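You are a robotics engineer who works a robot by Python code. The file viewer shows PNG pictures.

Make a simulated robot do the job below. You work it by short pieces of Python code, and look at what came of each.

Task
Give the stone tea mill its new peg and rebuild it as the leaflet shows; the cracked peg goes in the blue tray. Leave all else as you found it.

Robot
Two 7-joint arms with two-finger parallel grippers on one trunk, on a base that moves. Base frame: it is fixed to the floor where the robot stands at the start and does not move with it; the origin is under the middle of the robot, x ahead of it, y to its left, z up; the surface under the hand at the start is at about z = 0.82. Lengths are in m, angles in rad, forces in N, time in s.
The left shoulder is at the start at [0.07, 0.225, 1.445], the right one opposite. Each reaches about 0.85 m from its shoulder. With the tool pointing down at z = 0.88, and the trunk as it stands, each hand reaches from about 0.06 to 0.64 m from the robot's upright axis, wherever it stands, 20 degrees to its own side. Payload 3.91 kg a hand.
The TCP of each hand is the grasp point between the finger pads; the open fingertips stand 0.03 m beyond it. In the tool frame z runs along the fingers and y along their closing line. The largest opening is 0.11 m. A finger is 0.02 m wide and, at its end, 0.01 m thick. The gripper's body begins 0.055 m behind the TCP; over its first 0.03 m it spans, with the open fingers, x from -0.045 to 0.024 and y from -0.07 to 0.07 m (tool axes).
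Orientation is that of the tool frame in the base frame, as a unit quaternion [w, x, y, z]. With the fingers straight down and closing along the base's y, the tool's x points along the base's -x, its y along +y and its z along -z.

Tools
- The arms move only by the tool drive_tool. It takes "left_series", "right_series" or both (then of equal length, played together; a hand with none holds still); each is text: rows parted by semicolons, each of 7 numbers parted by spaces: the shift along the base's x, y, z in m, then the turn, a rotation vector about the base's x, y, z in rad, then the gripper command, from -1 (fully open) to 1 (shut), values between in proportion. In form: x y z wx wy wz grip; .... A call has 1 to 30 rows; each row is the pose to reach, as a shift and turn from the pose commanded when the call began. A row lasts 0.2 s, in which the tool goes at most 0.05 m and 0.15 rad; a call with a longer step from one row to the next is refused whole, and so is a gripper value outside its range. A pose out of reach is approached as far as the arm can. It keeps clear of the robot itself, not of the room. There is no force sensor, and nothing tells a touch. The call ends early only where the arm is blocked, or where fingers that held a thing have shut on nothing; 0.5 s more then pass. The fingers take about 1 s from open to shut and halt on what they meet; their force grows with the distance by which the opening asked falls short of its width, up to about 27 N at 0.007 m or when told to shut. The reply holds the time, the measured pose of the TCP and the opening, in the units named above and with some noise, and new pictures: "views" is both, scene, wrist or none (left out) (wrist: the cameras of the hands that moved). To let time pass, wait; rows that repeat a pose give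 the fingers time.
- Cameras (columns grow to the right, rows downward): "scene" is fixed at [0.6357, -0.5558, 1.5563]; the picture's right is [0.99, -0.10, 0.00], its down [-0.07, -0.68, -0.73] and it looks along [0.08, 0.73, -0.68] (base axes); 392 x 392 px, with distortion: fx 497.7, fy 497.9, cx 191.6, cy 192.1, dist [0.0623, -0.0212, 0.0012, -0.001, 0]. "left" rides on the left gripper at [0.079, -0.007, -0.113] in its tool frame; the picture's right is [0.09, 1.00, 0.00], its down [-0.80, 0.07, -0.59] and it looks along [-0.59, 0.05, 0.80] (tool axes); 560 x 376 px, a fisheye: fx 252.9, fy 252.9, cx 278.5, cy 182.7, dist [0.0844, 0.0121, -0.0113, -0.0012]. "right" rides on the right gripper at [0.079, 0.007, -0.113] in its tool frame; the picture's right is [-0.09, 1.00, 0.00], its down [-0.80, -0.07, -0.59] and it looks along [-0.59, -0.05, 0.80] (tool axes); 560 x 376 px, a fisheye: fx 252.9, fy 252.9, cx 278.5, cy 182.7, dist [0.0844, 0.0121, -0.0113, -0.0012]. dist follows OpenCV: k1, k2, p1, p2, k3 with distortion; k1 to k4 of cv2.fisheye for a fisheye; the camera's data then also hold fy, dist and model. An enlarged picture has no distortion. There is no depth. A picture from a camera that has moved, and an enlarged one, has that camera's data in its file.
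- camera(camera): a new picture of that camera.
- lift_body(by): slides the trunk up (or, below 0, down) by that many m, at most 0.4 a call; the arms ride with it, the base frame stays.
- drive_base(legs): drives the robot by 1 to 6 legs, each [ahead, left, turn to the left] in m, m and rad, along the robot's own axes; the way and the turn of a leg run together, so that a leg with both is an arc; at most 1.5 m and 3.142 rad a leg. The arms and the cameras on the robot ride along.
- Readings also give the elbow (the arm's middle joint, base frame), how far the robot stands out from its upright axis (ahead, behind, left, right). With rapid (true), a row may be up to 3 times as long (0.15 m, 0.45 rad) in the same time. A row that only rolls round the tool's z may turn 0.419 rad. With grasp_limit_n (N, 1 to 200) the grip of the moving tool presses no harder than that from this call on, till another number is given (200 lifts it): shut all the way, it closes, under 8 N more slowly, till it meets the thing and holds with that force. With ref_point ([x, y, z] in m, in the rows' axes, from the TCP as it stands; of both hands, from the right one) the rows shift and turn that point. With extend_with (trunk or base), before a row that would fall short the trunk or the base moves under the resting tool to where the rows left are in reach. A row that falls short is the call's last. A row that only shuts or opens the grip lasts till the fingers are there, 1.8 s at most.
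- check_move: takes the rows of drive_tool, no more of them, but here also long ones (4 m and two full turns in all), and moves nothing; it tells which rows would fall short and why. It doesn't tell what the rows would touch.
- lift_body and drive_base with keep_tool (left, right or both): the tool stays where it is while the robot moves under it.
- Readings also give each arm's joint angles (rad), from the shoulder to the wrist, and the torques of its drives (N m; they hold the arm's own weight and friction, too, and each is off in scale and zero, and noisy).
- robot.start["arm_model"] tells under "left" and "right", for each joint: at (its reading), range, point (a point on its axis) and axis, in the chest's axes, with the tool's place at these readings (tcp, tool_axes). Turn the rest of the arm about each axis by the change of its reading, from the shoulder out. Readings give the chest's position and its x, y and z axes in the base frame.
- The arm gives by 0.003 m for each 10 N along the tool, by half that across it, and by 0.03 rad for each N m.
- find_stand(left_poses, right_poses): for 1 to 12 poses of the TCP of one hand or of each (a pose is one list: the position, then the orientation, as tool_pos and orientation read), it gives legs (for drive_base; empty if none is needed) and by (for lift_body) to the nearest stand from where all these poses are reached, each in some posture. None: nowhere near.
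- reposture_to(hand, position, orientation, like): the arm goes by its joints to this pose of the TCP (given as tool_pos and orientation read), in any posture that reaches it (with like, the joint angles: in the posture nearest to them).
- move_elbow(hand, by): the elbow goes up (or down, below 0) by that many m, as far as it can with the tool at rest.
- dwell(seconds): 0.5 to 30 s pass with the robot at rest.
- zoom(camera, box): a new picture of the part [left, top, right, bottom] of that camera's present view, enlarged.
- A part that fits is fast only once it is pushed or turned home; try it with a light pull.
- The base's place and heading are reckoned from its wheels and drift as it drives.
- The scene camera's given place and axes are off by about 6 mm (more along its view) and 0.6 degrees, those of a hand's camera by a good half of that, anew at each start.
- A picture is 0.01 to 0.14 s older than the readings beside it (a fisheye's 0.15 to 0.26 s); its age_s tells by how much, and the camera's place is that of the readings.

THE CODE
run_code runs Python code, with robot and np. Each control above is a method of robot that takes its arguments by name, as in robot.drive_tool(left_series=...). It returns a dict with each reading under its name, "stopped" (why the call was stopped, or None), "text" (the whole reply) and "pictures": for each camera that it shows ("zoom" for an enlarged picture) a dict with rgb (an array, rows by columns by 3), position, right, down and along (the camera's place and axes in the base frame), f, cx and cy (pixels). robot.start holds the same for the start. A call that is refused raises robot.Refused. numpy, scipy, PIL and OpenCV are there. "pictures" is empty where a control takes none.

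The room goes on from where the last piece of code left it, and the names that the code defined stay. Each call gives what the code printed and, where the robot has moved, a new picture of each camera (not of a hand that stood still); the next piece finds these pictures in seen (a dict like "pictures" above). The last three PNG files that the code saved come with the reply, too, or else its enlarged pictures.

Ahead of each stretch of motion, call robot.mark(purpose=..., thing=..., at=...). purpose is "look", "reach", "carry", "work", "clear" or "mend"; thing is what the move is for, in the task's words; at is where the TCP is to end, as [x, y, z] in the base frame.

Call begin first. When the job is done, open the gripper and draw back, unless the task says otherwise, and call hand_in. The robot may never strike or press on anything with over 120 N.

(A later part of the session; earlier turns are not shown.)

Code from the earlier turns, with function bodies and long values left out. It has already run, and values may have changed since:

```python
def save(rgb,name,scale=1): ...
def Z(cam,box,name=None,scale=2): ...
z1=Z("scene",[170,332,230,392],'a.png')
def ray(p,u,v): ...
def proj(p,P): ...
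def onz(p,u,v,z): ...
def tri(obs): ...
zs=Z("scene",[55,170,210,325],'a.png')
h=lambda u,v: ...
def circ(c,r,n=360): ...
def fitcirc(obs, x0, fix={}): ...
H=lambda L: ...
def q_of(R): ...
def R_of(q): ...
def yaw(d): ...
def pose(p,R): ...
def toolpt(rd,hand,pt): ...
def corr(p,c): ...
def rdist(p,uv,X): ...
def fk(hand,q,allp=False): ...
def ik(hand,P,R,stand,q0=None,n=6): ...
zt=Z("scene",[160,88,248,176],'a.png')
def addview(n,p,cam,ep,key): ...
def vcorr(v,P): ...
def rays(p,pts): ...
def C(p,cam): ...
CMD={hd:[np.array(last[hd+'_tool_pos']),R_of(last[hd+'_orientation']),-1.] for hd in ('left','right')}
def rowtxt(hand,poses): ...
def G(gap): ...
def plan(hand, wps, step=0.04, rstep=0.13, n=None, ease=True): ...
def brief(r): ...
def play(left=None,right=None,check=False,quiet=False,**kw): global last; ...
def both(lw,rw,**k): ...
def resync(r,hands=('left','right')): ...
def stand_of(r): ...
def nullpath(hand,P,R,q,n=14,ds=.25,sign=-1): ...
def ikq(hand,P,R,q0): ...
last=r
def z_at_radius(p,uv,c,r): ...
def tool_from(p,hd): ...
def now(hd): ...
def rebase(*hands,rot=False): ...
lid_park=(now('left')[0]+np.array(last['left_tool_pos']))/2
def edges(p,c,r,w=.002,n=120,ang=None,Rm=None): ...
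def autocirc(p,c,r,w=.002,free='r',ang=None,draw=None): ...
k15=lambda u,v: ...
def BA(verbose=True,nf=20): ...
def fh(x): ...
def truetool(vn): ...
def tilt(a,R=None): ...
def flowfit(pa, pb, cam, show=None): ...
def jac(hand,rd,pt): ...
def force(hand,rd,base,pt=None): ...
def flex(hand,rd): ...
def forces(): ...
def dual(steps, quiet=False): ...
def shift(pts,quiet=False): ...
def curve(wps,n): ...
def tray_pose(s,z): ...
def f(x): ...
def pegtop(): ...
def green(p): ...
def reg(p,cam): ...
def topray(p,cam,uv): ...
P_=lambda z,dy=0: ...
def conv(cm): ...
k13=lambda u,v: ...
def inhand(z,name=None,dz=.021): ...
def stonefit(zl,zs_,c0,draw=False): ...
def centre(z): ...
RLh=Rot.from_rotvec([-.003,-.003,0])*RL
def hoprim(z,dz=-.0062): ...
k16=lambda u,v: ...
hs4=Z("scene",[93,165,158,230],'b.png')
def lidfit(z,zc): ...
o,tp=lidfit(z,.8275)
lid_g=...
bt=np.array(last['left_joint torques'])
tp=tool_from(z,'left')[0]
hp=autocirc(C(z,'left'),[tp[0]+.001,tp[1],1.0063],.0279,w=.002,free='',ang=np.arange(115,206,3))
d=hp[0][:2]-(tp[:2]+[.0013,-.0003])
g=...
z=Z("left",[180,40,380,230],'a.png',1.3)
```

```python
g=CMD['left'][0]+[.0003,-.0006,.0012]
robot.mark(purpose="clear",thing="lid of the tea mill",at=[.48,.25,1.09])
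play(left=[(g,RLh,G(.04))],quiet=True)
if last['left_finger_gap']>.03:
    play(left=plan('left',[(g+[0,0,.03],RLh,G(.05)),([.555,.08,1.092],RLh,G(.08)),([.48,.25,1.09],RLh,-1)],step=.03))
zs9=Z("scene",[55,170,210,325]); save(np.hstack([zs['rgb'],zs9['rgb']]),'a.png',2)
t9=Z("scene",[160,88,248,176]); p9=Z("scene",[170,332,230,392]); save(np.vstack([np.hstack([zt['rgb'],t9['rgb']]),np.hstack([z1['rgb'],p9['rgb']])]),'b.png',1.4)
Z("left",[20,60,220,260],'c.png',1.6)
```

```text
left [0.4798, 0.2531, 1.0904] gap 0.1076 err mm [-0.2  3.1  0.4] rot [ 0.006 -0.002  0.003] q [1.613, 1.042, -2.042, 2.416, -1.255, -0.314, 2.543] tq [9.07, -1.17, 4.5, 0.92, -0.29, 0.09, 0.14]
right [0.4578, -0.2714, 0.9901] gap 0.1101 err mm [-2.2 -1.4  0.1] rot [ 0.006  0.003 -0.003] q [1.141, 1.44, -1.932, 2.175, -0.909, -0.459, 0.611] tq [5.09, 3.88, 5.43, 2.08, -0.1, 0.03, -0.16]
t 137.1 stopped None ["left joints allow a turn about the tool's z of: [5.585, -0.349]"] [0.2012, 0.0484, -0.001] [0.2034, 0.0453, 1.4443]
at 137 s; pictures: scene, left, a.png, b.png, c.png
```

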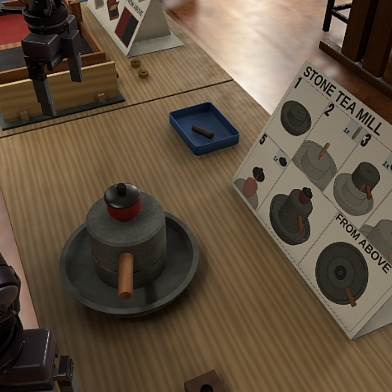

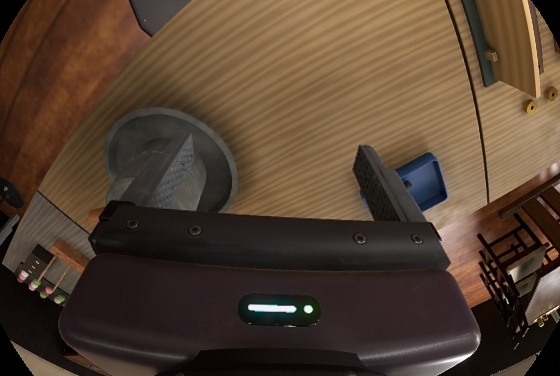

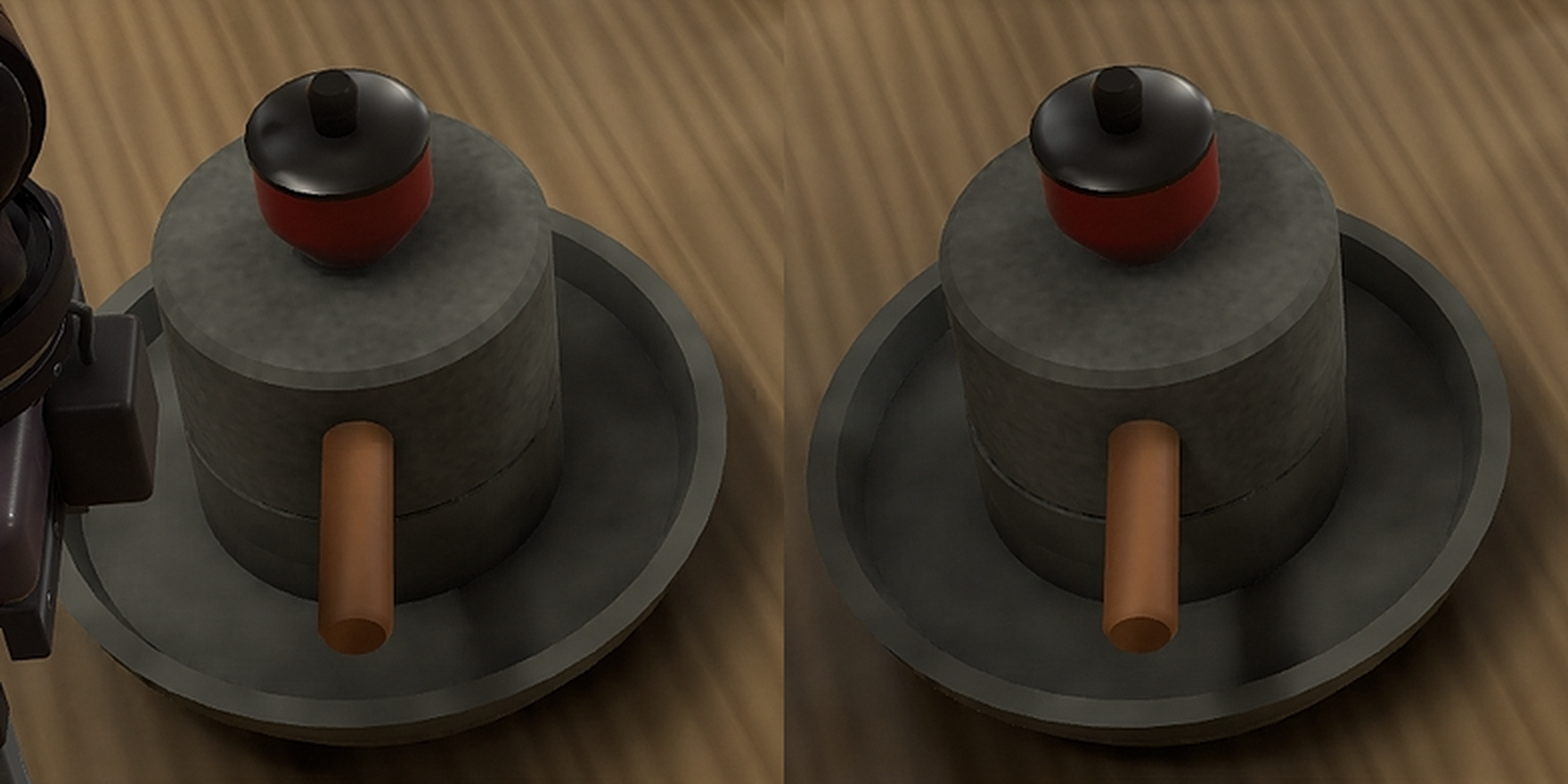

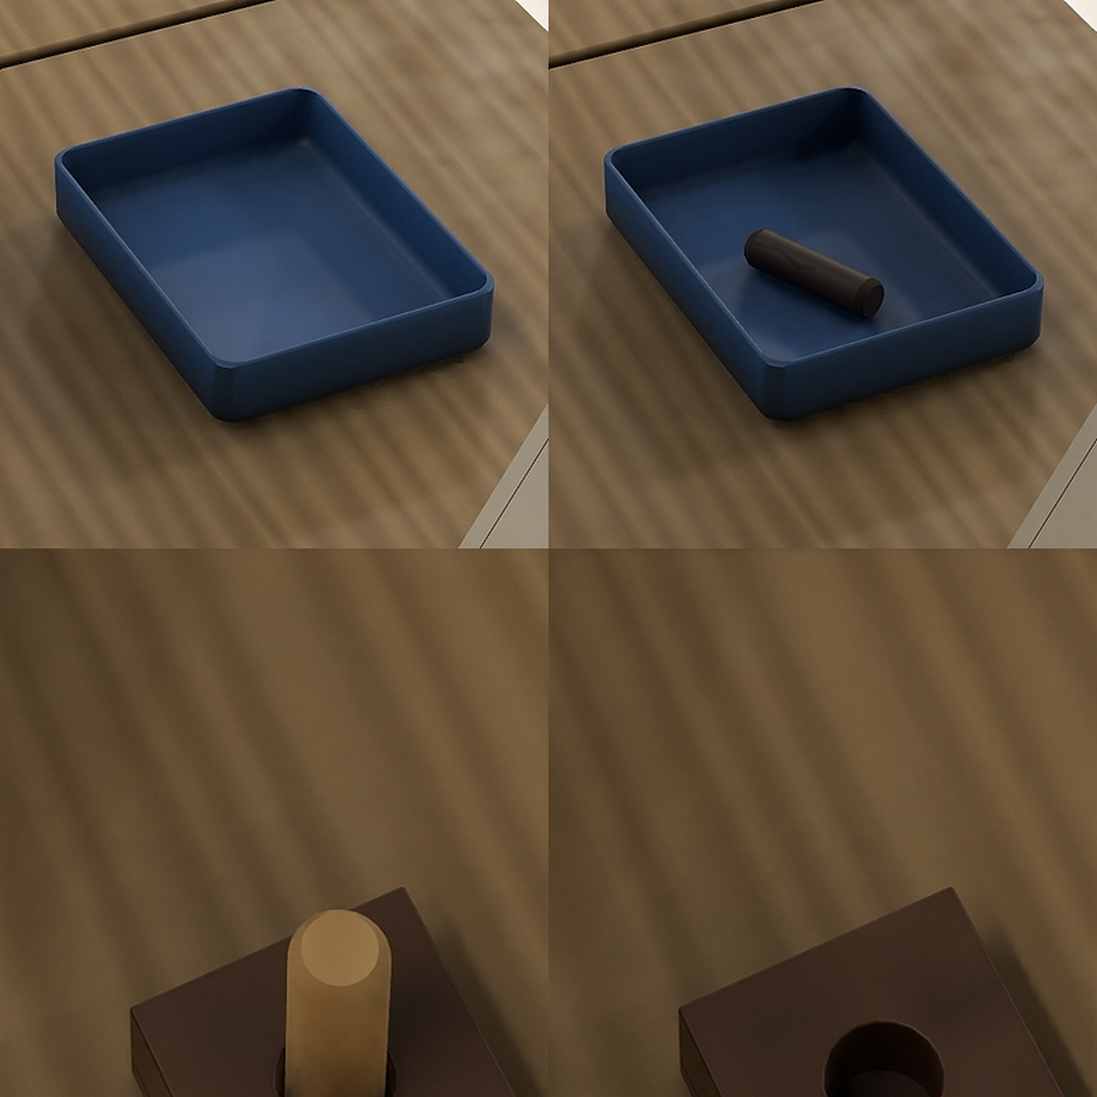

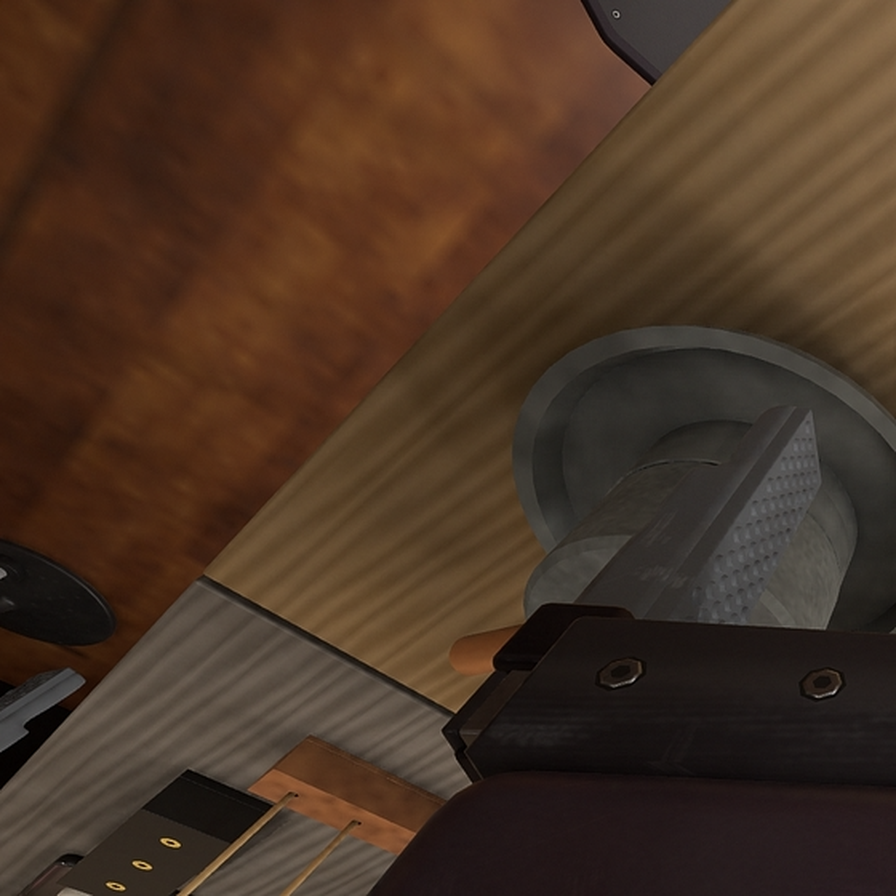

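Request:
hand_in()

```text
Handed in.
```

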